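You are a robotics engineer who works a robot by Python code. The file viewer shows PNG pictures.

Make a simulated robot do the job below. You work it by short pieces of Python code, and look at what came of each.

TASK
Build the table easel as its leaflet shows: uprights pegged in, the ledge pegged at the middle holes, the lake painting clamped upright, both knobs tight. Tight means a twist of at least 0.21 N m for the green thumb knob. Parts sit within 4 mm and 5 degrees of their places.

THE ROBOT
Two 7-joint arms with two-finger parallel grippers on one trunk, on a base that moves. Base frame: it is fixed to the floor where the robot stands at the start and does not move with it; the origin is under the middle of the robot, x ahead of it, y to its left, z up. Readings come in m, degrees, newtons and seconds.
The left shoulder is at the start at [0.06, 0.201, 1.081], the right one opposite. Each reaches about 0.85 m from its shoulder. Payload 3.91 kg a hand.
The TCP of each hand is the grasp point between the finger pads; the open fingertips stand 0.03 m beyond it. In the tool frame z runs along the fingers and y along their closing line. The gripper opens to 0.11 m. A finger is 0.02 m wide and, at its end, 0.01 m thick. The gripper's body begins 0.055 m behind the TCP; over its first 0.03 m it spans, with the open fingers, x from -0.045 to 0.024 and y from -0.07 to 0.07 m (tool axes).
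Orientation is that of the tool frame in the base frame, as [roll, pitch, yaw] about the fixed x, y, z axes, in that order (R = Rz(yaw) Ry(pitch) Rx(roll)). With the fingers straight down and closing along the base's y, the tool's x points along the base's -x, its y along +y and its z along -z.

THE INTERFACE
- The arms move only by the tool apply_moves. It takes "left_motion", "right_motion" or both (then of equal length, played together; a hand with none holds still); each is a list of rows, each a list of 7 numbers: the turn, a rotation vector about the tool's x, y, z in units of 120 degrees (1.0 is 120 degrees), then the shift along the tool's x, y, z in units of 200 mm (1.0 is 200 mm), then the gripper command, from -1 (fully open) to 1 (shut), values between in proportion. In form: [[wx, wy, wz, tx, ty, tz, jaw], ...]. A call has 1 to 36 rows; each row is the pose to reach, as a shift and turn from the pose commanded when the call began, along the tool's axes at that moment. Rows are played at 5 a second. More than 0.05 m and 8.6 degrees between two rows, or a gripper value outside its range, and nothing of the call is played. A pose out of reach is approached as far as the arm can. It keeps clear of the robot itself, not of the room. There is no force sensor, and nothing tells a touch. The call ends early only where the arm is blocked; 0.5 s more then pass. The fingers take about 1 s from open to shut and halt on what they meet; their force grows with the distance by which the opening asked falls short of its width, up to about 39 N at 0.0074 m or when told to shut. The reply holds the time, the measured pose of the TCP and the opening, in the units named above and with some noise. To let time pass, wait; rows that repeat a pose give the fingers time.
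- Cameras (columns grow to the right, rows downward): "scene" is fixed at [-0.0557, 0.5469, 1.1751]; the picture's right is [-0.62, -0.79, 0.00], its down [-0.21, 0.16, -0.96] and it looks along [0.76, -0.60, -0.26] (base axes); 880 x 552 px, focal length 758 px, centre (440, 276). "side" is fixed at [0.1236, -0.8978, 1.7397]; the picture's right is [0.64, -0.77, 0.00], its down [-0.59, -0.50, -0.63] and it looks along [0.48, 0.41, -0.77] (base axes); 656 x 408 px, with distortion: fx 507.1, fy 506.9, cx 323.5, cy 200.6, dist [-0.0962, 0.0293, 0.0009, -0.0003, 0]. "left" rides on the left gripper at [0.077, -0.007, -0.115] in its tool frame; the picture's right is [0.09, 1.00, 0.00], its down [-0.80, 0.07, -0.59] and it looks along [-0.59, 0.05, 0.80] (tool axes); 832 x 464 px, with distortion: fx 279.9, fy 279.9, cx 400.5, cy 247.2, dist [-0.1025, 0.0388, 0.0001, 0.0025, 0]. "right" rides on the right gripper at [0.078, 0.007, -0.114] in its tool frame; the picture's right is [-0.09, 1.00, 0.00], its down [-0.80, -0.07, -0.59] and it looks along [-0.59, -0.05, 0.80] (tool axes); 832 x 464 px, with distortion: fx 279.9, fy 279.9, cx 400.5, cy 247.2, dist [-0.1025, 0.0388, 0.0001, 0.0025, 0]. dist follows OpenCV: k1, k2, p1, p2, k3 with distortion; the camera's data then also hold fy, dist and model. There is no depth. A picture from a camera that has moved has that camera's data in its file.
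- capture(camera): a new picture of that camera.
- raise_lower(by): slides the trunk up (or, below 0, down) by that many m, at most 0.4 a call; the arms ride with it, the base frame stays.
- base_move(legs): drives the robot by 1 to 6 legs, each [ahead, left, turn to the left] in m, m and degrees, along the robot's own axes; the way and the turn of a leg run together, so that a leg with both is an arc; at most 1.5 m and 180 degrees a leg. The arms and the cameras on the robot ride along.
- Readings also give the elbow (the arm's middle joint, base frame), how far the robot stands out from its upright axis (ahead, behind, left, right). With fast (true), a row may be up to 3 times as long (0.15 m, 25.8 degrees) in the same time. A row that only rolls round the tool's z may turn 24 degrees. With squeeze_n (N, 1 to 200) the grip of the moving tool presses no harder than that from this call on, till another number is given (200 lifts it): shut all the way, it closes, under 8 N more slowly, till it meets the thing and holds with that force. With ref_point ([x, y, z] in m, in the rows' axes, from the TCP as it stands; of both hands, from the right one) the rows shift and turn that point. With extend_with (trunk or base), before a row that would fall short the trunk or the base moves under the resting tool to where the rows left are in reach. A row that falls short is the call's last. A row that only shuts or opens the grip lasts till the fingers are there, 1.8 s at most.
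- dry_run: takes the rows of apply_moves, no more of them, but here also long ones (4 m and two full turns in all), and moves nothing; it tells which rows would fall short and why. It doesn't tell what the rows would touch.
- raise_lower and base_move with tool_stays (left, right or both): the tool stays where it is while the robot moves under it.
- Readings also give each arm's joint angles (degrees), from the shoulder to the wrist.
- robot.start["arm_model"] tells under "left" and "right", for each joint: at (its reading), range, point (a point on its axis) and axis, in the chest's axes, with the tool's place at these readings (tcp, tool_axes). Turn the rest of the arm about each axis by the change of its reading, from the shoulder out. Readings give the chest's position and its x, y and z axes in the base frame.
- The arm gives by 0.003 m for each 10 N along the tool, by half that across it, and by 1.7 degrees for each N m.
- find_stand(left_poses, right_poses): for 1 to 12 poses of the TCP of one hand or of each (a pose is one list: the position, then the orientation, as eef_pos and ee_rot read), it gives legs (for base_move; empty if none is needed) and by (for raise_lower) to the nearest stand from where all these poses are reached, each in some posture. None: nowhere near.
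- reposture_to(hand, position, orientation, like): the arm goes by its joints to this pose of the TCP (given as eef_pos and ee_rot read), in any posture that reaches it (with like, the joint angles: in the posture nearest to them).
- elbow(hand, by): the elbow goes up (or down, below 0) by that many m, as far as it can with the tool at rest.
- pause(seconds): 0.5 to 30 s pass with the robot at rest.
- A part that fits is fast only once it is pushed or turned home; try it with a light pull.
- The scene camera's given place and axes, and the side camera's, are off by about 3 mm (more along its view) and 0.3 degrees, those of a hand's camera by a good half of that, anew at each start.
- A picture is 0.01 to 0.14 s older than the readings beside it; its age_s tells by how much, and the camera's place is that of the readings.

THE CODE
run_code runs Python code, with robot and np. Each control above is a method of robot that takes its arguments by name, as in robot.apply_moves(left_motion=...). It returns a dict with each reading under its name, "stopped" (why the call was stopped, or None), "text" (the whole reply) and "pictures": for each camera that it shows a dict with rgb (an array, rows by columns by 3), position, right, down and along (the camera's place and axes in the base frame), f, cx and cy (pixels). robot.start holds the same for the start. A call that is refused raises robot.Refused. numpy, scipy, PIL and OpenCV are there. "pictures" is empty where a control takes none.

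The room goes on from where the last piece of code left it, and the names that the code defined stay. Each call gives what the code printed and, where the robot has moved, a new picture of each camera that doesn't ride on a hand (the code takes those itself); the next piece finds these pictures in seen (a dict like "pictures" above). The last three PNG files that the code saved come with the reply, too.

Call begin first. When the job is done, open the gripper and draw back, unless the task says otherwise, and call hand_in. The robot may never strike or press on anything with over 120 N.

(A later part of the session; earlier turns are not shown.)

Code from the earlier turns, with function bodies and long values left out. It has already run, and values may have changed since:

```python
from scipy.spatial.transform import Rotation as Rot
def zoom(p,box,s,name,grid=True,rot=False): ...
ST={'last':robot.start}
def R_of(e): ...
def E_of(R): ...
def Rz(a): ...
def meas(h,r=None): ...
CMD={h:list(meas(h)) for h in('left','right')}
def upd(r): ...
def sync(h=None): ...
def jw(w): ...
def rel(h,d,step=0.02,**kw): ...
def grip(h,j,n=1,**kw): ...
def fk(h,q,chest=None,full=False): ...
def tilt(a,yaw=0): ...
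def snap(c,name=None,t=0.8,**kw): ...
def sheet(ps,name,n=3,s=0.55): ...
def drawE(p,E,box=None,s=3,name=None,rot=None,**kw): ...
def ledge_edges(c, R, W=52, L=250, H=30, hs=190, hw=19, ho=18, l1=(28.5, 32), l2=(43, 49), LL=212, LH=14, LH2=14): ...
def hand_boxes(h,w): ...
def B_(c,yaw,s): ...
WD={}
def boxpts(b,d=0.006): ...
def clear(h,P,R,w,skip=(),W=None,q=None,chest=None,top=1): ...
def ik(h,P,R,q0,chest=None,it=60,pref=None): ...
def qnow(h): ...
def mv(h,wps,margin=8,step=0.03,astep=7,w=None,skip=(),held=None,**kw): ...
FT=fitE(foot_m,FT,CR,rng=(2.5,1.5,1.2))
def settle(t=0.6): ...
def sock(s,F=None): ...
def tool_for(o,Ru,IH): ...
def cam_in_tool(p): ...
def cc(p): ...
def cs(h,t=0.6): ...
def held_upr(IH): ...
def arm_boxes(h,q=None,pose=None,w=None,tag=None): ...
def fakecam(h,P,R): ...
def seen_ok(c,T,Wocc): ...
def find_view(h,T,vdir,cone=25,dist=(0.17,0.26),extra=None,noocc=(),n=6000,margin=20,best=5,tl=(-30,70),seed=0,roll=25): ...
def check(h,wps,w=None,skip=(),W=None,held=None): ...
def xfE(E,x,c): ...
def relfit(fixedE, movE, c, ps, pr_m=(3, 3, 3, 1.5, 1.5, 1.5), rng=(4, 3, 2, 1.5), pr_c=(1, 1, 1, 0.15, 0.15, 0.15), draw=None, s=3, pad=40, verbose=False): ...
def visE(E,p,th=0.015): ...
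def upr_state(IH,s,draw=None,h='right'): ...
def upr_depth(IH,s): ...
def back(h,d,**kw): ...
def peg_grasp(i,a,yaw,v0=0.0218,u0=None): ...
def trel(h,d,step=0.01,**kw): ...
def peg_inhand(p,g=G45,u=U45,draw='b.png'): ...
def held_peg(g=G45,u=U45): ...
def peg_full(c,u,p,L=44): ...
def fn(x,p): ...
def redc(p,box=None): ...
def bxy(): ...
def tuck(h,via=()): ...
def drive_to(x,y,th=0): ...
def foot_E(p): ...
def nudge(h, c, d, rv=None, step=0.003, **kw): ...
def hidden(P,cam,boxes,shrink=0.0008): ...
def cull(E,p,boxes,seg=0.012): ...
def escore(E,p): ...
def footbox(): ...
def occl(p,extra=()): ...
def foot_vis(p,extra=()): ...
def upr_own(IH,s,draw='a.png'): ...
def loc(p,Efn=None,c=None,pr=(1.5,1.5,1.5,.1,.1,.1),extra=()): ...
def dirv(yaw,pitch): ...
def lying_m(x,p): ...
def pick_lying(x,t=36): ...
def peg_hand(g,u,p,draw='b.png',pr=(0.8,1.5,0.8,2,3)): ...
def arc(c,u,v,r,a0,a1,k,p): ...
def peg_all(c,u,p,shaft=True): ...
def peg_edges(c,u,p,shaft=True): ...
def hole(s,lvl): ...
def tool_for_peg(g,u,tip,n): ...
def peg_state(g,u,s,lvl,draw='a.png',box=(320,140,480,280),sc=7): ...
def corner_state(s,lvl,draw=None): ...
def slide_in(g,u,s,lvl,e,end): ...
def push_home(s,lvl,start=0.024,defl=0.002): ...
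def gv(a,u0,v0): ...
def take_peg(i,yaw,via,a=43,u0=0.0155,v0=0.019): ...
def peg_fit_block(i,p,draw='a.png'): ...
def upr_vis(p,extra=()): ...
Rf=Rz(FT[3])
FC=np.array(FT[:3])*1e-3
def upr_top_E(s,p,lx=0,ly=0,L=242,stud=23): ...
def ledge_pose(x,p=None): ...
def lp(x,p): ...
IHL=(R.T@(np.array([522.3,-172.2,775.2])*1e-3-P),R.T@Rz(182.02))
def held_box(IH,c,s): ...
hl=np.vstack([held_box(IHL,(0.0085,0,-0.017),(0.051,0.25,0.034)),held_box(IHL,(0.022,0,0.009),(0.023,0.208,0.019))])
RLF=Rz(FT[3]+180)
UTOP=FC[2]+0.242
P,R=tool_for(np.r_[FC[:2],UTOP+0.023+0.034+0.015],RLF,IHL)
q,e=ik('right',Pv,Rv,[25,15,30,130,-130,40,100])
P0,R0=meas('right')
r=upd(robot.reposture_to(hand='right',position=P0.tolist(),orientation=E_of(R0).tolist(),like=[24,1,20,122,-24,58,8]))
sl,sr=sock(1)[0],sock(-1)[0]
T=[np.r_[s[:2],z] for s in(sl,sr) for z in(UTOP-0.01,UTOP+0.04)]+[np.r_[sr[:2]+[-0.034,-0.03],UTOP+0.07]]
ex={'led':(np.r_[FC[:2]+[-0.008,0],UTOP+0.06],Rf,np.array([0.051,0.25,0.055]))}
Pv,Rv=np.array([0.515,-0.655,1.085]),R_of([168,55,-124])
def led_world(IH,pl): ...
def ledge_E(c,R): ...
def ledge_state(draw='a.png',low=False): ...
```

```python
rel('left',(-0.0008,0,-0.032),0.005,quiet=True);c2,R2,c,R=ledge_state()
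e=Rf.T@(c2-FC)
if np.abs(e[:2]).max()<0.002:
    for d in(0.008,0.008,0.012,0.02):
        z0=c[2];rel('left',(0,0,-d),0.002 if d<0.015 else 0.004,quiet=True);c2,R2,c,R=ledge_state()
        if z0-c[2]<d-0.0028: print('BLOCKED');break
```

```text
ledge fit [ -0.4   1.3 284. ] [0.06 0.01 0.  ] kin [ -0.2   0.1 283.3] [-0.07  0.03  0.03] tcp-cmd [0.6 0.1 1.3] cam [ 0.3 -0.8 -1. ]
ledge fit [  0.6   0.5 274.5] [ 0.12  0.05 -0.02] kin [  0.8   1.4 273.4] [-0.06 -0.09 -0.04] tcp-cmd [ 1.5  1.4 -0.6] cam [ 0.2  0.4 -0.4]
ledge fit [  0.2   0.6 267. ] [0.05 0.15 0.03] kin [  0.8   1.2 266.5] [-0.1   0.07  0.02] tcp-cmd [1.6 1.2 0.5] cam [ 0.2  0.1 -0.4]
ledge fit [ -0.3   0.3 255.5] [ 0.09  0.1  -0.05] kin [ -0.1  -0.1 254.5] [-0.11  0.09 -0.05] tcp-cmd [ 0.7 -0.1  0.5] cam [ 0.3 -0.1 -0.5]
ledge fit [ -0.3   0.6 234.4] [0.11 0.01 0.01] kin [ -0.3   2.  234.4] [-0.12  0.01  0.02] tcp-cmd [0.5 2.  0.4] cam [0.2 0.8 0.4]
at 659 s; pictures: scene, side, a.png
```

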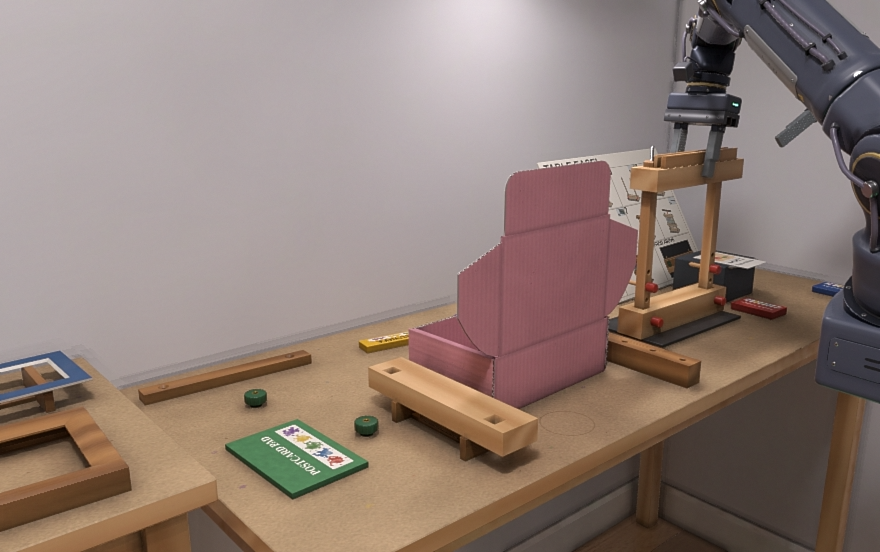

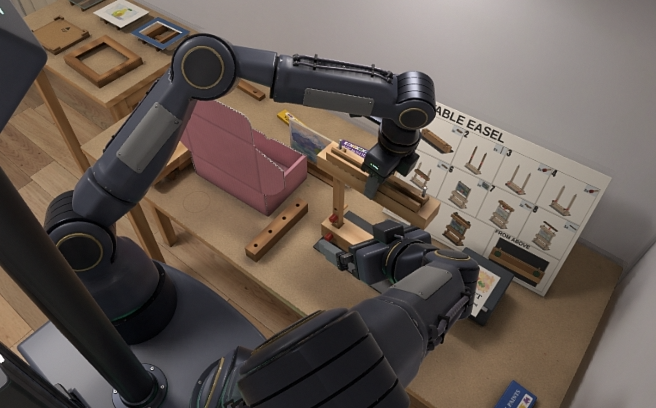

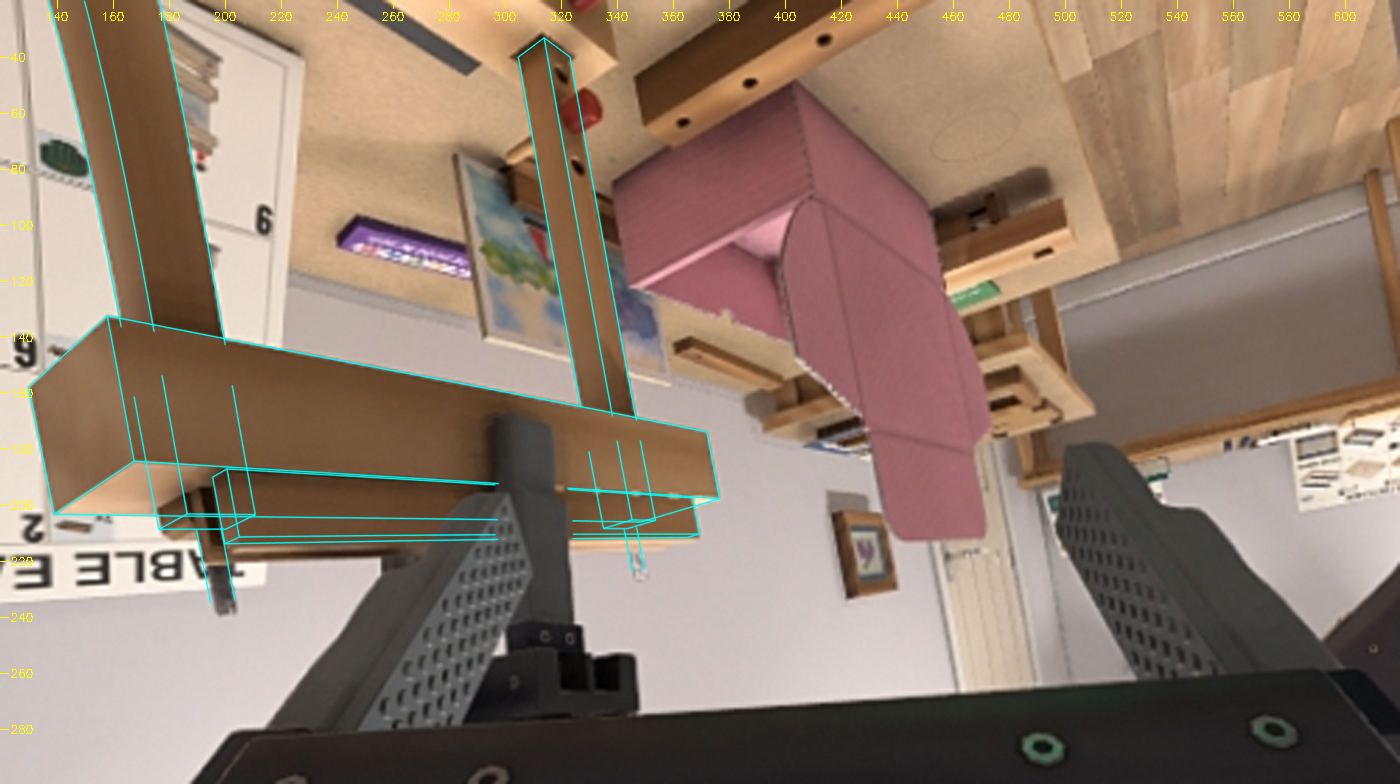

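```python
import inspect
print(CMD['left'])
print(meas('left'))
print(list(WD.keys()))
```

```text
[array([ 0.6777, -0.5767,  1.033 ]), array([[-0.0143,  0.9999, -0.0056],
       [ 0.9841,  0.0151,  0.1771],
       [ 0.1771, -0.003 , -0.9842]])]
(array([ 0.6777, -0.5764,  1.0351]), array([[-0.0137,  0.9999, -0.0059],
       [ 0.9844,  0.0146,  0.1753],
       [ 0.1754, -0.0034, -0.9845]]))
['table', 'table2', 'wall', 'wallr', 'pink', 'lid', 'paint', 'leaflet', 'gift', 'tubes', 'foot', 'plate', 'pegblock', 'clamp', 'flap0', 'flap1', 'flap2', 'flap3', 'flap4', 'flap5', 'uR', 'topbar', 'uL', 'pR0', 'pL0', 'pR1', 'pL1']
at 659 s; pictures: none, as the robot has not moved
```

```python
for i in range(4):
    rel('left',(0,0,-0.010),0.004,quiet=True); settle(0.6)
    m=meas('left'); print(np.round((m[0]-CMD['left'][0])*1e3,1), np.round(m[0],4))
    if (m[0]-CMD['left'][0])[2]>0.005: break
r=ledge_state()
p=snap('left','b.png',rot=True)
```

```text
[ 0.3 -0.1  2.5] [ 0.678  -0.5768  1.0255]
[-0.6  0.6  1.3] [ 0.6771 -0.5761  1.0143]
[0.8 0.5 0.8] [ 0.6785 -0.5762  1.0038]
[-1.6 -0.6  0.7] [ 0.6761 -0.5773  0.9937]
ledge fit [ -0.4   0.3 193.1] [ 0.06 -0.04 -0.06] kin [ -0.8   1.1 194.1] [-0.11  0.09 -0.04] tcp-cmd [0.  1.2 0.1] cam [0.3 0.7 1.6]
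at 667 s; pictures: scene, side, a.png, b.png.png
```

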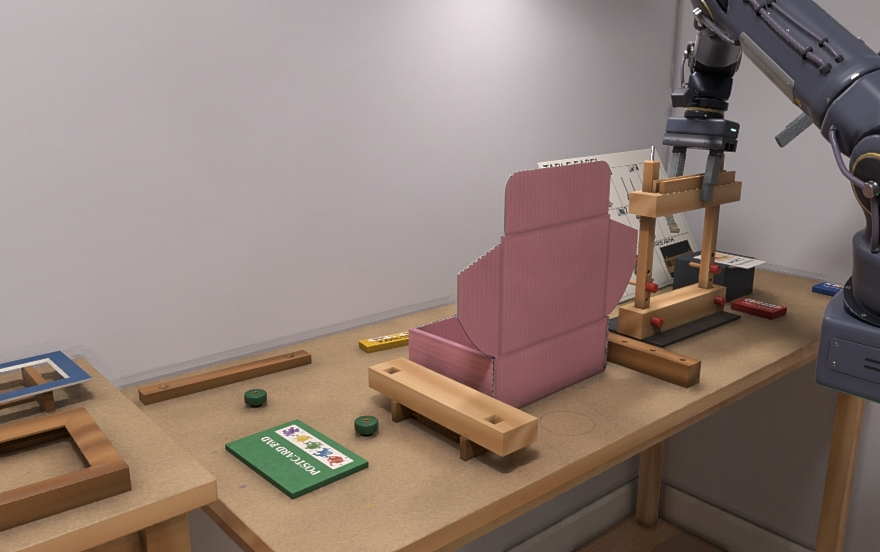

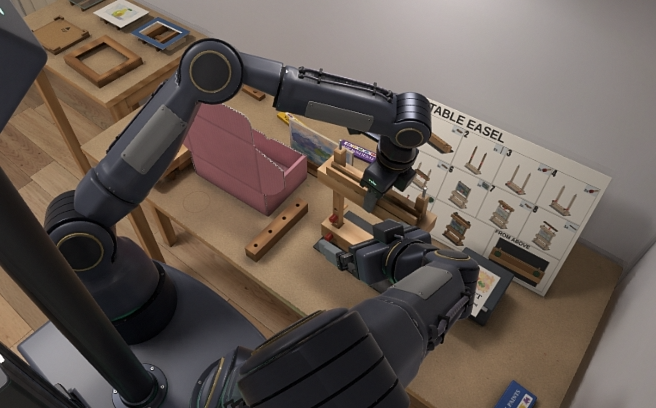

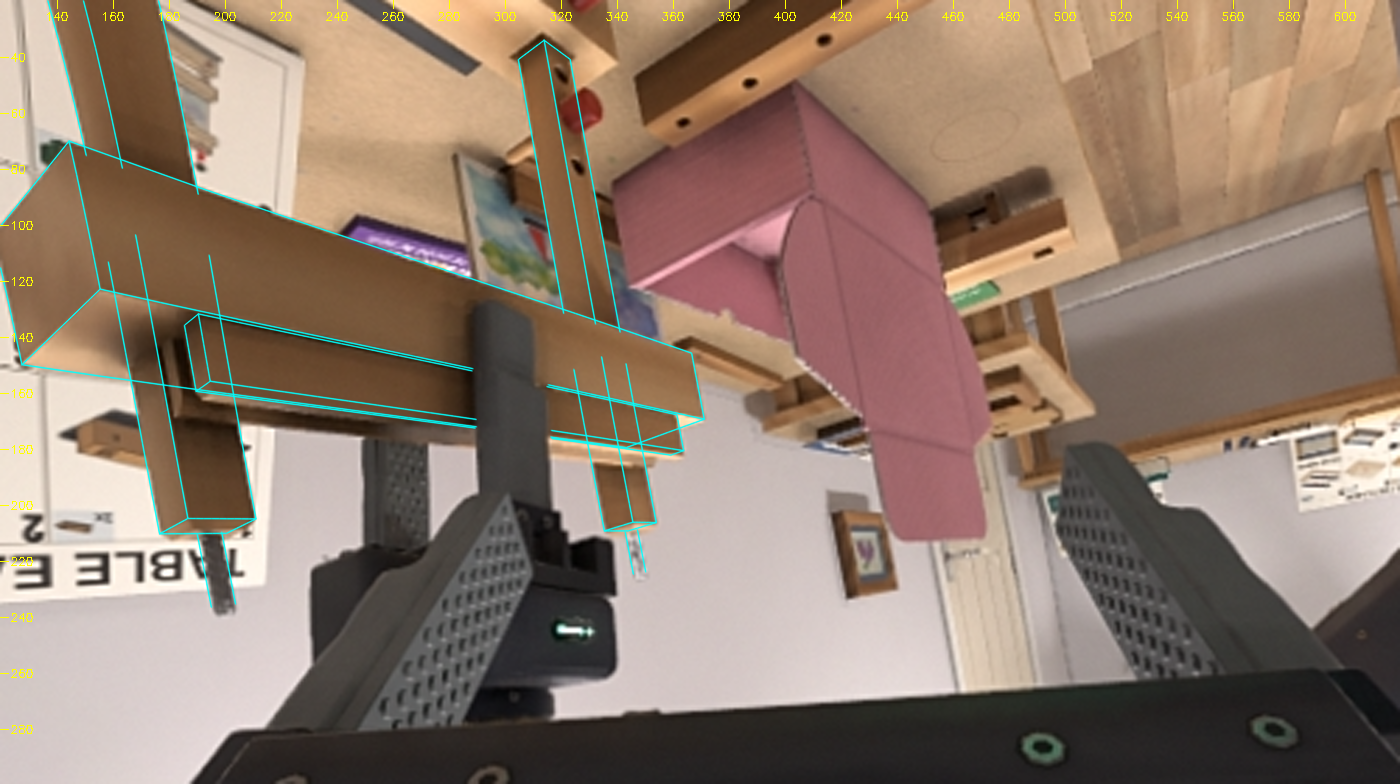

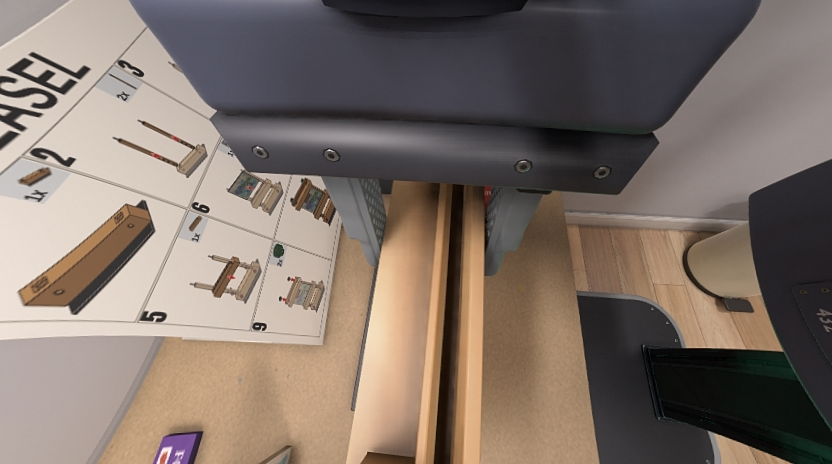

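```python
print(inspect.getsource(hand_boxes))
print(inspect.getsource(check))
p0,R0=CMD['left']
for d in [0.03,0.06,0.09,0.115]:
    print(d,check('left',[(p0+[0,0,-d],None)]))
for i in range(4):
    rel('left',(0,0,-0.010),0.004,quiet=True); settle(0.6)
    m=meas('left'); print(np.round((m[0]-CMD['left'][0])*1e3,1), np.round(m[0],4))
    if (m[0]-CMD['left'][0])[2]>0.005: break
r=ledge_state()
p=snap('left','b',rot=True)
```

```text
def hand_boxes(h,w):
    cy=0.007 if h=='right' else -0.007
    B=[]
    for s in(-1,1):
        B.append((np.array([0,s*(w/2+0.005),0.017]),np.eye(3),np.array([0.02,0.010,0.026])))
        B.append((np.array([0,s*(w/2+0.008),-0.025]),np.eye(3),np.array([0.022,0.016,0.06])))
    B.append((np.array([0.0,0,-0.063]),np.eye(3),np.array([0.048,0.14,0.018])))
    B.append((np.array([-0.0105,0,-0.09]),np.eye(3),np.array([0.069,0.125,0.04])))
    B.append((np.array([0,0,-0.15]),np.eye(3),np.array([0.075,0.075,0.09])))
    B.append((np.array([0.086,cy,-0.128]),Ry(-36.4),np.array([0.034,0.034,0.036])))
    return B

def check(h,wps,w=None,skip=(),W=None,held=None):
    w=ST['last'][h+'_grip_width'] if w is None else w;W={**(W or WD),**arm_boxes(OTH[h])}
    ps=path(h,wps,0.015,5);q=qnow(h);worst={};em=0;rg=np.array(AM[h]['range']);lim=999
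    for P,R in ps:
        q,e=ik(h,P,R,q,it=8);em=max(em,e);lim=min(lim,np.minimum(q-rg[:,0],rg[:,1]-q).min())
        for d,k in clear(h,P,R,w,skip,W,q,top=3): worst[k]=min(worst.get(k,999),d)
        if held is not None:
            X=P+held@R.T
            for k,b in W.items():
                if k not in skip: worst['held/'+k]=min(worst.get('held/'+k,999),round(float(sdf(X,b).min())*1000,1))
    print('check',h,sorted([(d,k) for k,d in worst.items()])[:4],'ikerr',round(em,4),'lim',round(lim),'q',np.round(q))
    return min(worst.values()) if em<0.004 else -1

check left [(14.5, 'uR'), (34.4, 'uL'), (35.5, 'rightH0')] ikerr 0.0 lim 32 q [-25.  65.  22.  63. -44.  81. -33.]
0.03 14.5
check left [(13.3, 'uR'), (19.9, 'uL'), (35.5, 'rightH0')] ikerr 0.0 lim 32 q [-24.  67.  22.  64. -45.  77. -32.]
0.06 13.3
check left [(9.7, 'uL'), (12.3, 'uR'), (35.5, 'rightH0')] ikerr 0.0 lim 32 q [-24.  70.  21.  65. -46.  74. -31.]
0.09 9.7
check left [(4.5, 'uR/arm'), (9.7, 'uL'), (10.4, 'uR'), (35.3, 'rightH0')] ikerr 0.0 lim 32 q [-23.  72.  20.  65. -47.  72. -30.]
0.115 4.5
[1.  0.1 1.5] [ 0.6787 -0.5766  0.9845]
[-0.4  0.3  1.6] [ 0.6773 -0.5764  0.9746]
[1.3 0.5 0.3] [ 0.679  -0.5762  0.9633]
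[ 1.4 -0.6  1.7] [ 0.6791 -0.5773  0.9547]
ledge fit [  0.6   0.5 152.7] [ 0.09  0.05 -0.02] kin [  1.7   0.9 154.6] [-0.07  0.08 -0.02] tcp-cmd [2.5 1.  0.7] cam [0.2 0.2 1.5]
at 675 s; pictures: scene, side, a.png, b.png
```

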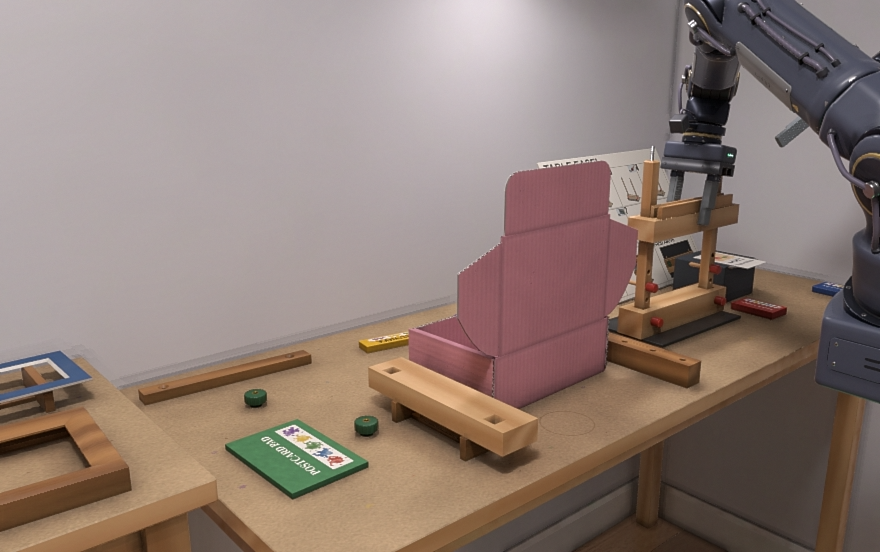

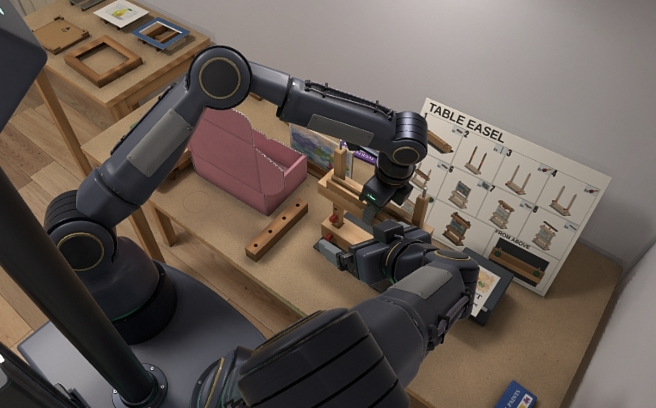

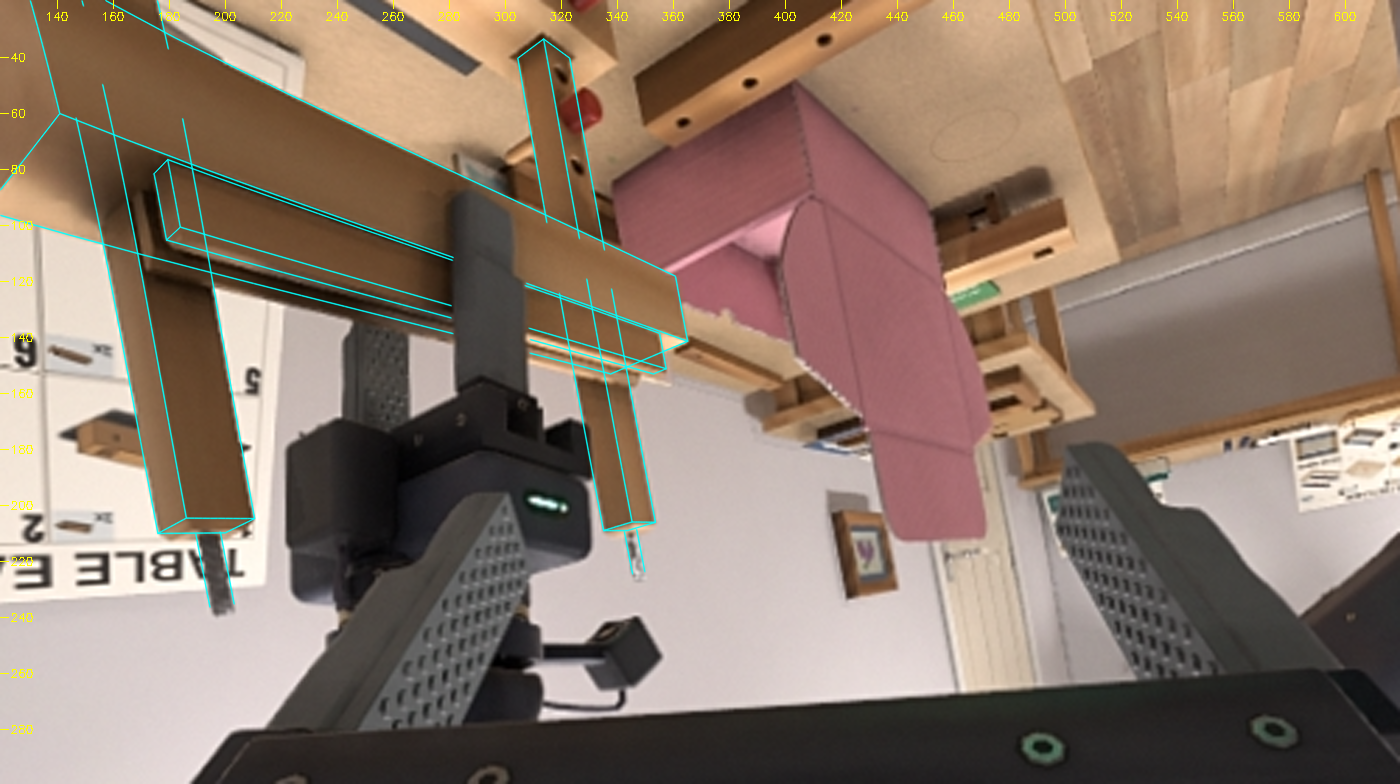

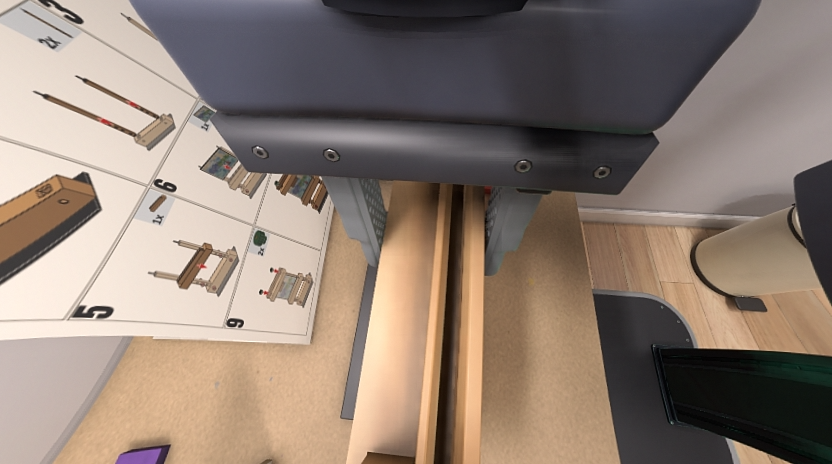

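```python
print(CMD['right'][0],E_of(CMD['right'][1]))
```

```text
[ 0.515 -0.655  1.085] [ 168.   55. -124.]
at 675 s; pictures: none, as the robot has not moved
```

```python
_,_,pt,_=fk('left',qnow('left'),None,True);print(np.round(pt,3))
T=[[0.687,-0.473,1.06],[0.687,-0.663,1.06],[0.687,-0.473,0.86],[0.687,-0.663,0.86],[0.687,-0.6,1.12]]
V=find_view('right',T,(1,0,-0.05),cone=20,dist=(0.22,0.32),noocc=tuple(list(WD)+list(arm_boxes('left'))),n=5000,margin=20,tl=(10,110),roll=60)
```

```text
[[ 0.231 -0.352  0.93 ]
 [ 0.232 -0.297  1.082]
 [ 0.315 -0.319  1.134]
 [ 0.51  -0.371  1.258]
 [ 0.564 -0.448  1.226]
 [ 0.678 -0.613  1.157]
 [ 0.678 -0.601  1.088]]
at 675 s; pictures: none, as the robot has not moved
```

```python
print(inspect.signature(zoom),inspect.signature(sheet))
for i in range(4):
    rel('left',(0,0,-0.010),0.004,quiet=True); settle(0.6)
    m=meas('left'); print(np.round((m[0]-CMD['left'][0])*1e3,1), np.round(m[0],4))
    if (m[0]-CMD['left'][0])[2]>0.005: break
pr=snap('right','b',rot=True,s=1.6)
ps=robot.capture(camera='scene')['pictures']['scene'];pd=robot.capture(camera='side')['pictures']['side']
from PIL import Image
a=Image.fromarray(ps['rgb'][40:360,590:800]).resize((630,960),Image.LANCZOS);b=Image.fromarray(pd['rgb'][100:260,310:460]).resize((900,960),Image.LANCZOS)
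im=Image.new('RGB',(1530,960));im.paste(a,(0,0));im.paste(b,(630,0));im.save('c.png')
```

```text
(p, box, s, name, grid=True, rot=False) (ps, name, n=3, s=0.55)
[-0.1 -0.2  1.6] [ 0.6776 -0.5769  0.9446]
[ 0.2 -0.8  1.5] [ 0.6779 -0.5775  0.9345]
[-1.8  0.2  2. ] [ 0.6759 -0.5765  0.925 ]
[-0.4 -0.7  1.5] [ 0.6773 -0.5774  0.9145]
at 682 s; pictures: scene, side, b.png, c.png
```

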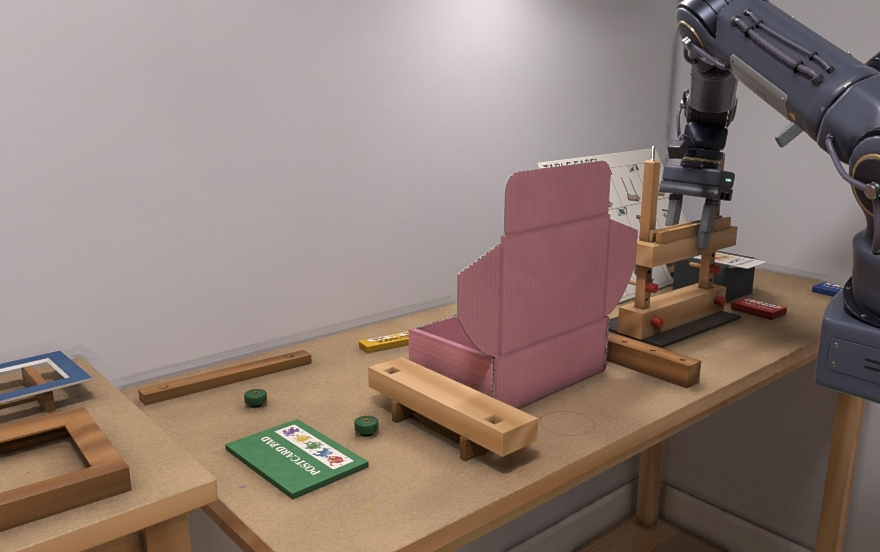

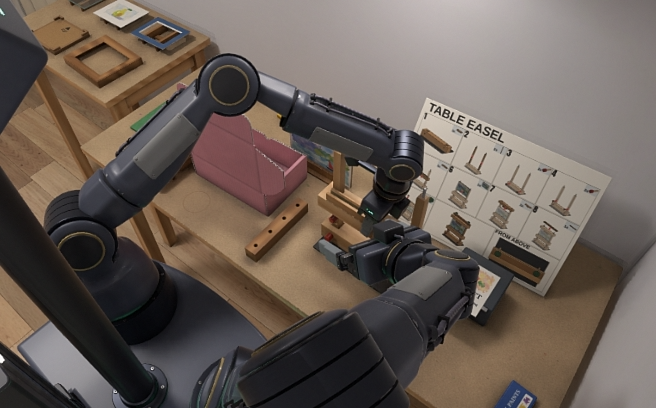

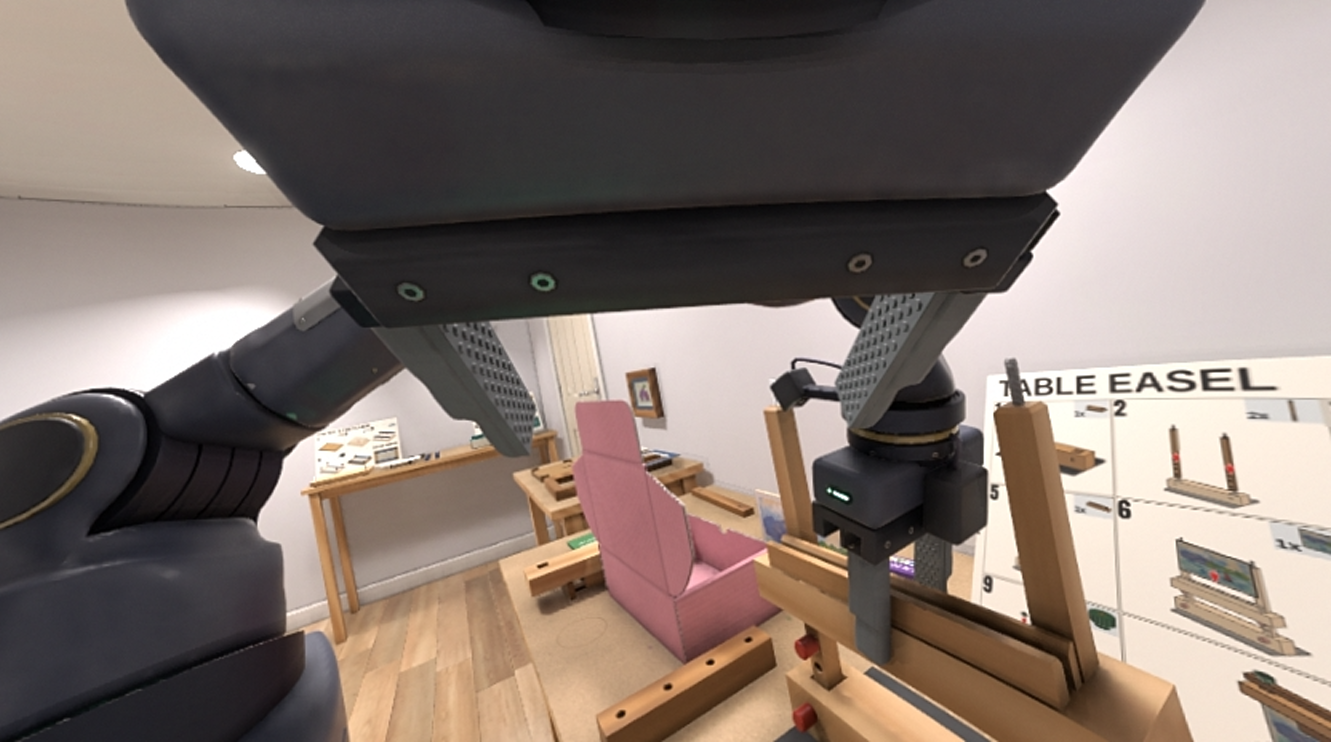

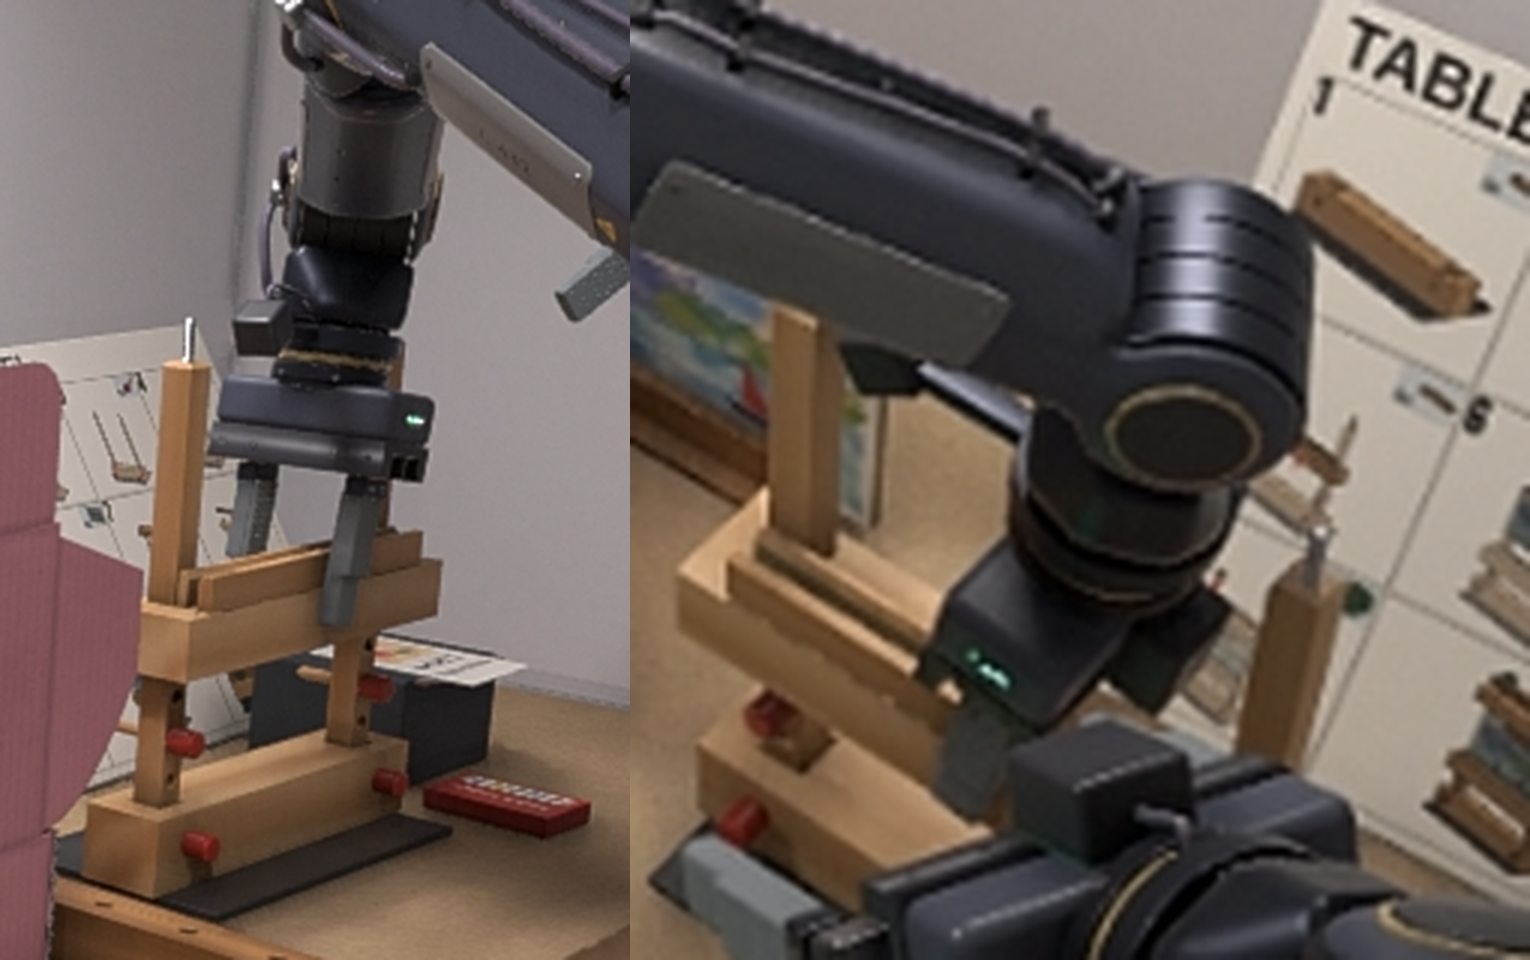

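```python
for d in [0.008,0.008,0.008,0.004,0.003,0.003,0.002,0.002,0.002]:
    rel('left',(0,0,-d),0.003,quiet=True); settle(0.6)
    pl=cs('left'); e=pl['tcp'][0]-CMD['left'][0]; m=meas('left'); c,R=led_world(IHL,pl)
    print(np.round(e*1e3,1),np.round((m[0]-CMD['left'][0])*1e3,1), np.round(m[0],4), np.round(Rf.T@(c-FC)*1e3,1))
    if (e[2]+(m[0]-CMD['left'][0])[2])/2>0.0035: break
pr=snap('right','b',rot=True,s=1.6)
def both(name='c.png',A=(590,40,800,360),B=(310,100,460,260)):
    ps=robot.capture(camera='scene')['pictures']['scene'];pd=robot.capture(camera='side')['pictures']['side']
    a=Image.fromarray(ps['rgb'][A[1]:A[3],A[0]:A[2]]);b=Image.fromarray(pd['rgb'][B[1]:B[3],B[0]:B[2]])
    a=a.resize((int(a.width*900/a.height),900),Image.LANCZOS);b=b.resize((int(b.width*900/b.height),900),Image.LANCZOS)
    im=Image.new('RGB',(a.width+b.width,900));im.paste(a,(0,0));im.paste(b,(a.width,0));im.save(name);return ps,pd
_=both()
```

```text
[0.5 1.6 1.2] [0.4 0.2 0.9] [ 0.6781 -0.5765  0.9059] [ -0.2   1.6 107.2]
[-0.4  1.1  1.1] [-1.3  0.9  0.7] [ 0.6764 -0.5758  0.8977] [-1.2  1.1 99.1]
[ 0.3 -0.1  0.6] [-1.1 -0.8  1.8] [ 0.6766 -0.5775  0.8908] [-0.5 -0.1 90.5]
[0.6 0.6 2.7] [-0.3 -2.1  2.8] [ 0.6774 -0.5788  0.8878] [-0.2  0.6 88.7]
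[0.  1.6 1.6] [-0.4  0.2  2.1] [ 0.6773 -0.5765  0.8841] [-0.7  1.6 84.5]
[-1.3  1.4  0.5] [-0.4  0.4  1.1] [ 0.6773 -0.5763  0.8801] [-2.1  1.4 80.4]
[-0.4  0.2  1. ] [-0.7 -0.8  2.9] [ 0.677  -0.5775  0.8799] [-1.2  0.2 79. ]
[-0.6 -0.2  2.7] [-0.9 -1.1  4.6] [ 0.6768 -0.5778  0.8796] [-1.4 -0.2 78.7]
at 698 s; pictures: scene, side, b.png, c.png
```

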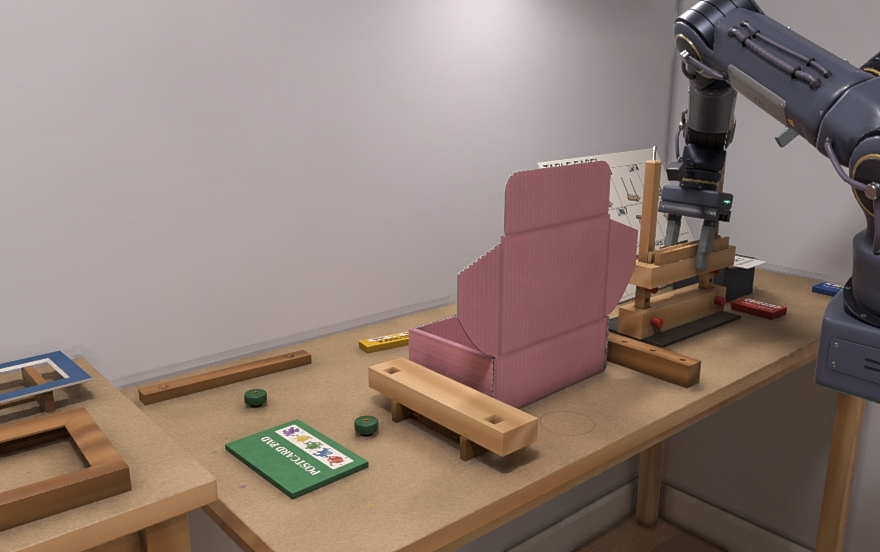

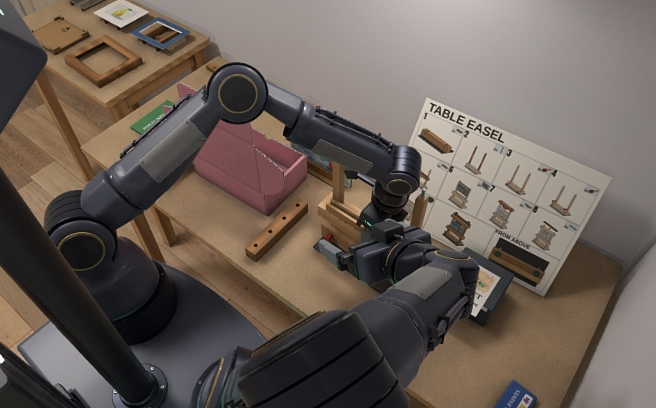

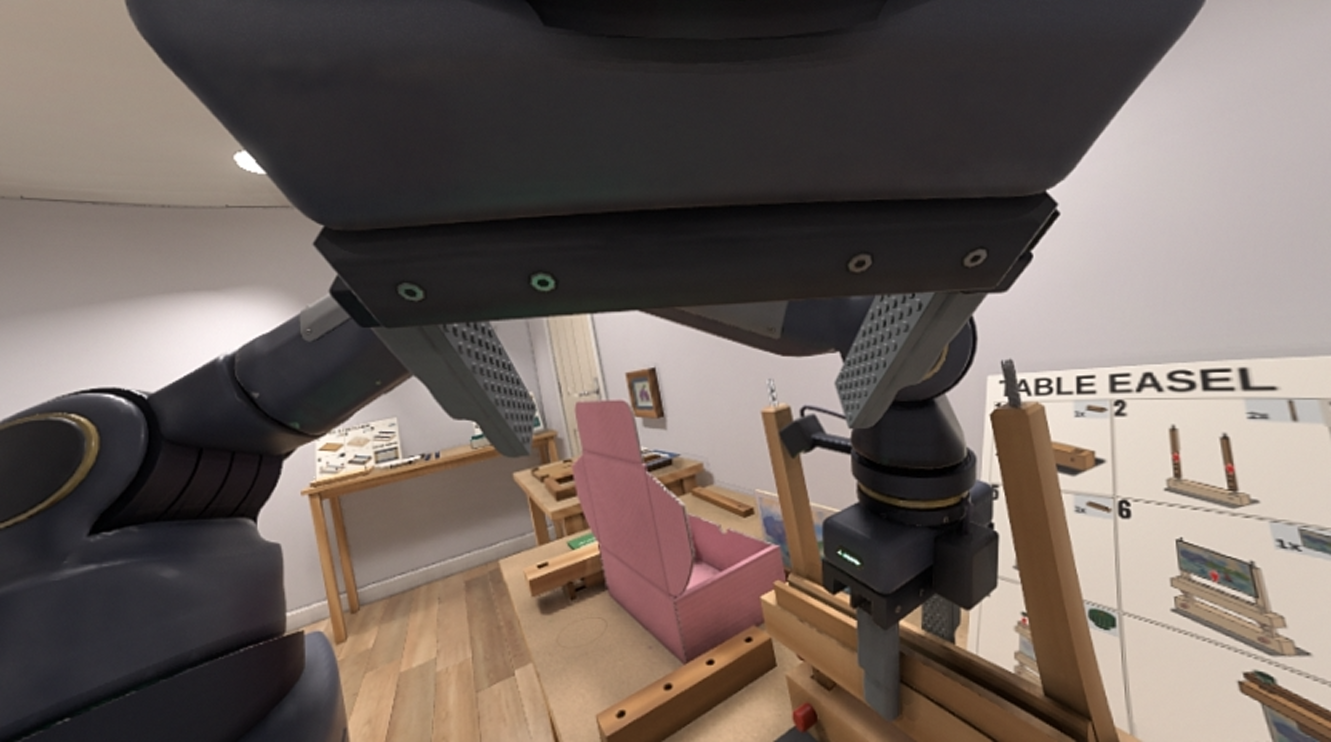

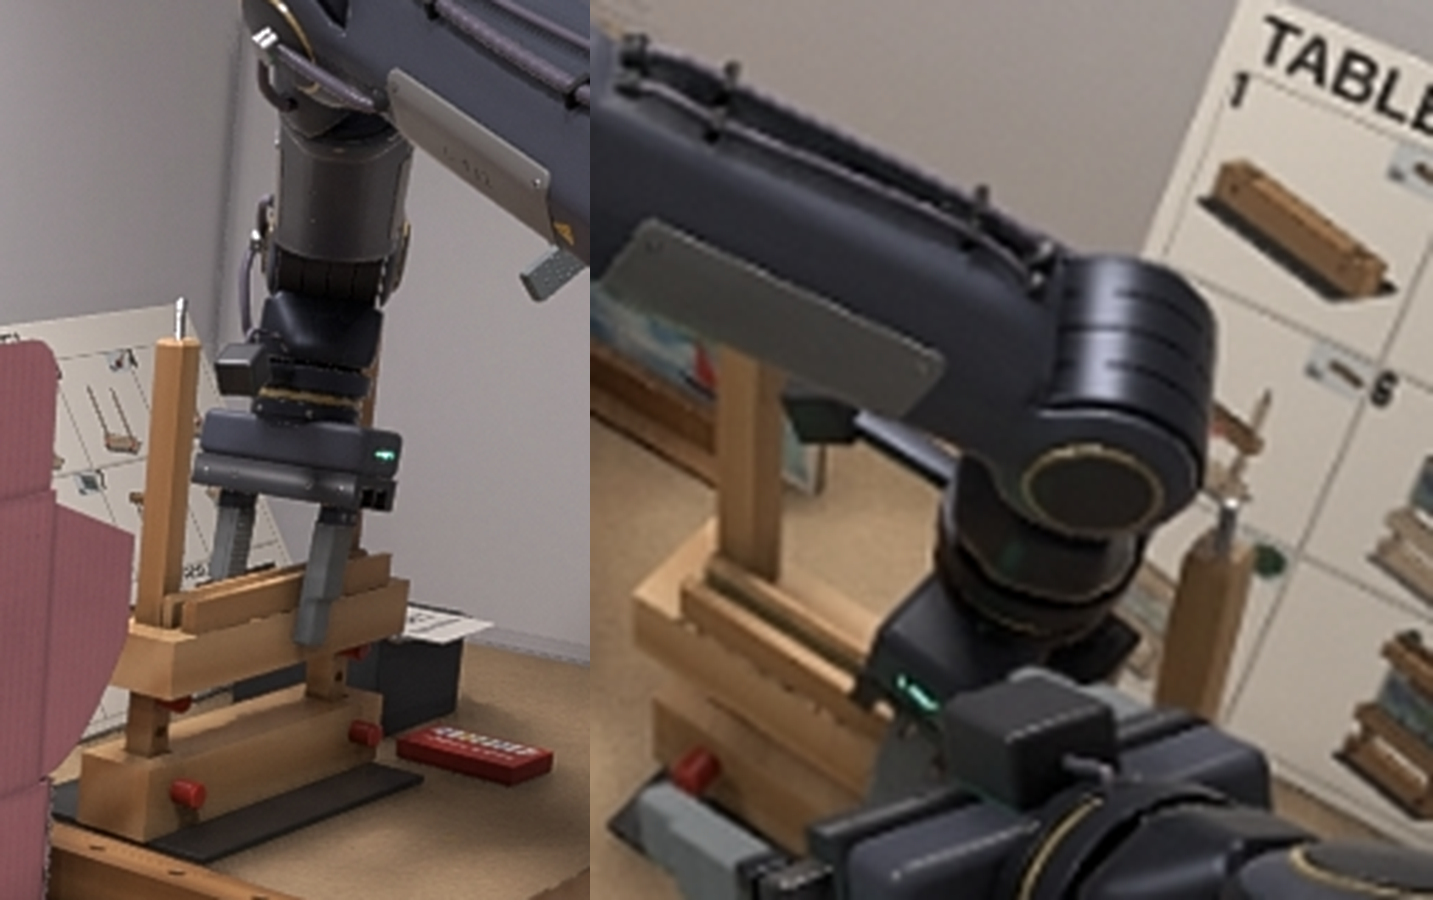

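```python
rel('left',(0,0,0.002),0.003,quiet=True)
grip('left',jw(0.066))
rel('left',(0,0,0.05),0.008,quiet=True)
rel('left',(0,0,0.20),0.015)
LC=FC+Rf@[0,0,0.079]
WD['ledge']=B_(LC+Rf@[-0.0085,0,-0.008],0.7,(0.051,0.25,0.052))
p=snap('left','a',rot=True,s=1.6)
_=both()
```

```text
left pos [ 0.6764 -0.5764  0.8789] rot [-179.7, -10.3, 90.8] w 0.0654 q [-23.1, 71.9, 20.4, 65.7, -47.3, 71.9, -29.5] | err mm [-1.3  0.3  1.9] deg [ 0.1   0.13 -0.01]
left pos [ 0.6779 -0.5767  1.1266] rot [-179.7, -10.3, 90.8] w 0.0654 q [-31.6, 58.2, 24.9, 44.8, -40.9, 103.5, -40.6] | err mm [ 0.2  0.  -0.4] deg [ 0.1   0.13 -0.01]
at 705 s; pictures: scene, side, a.png, c.png
```

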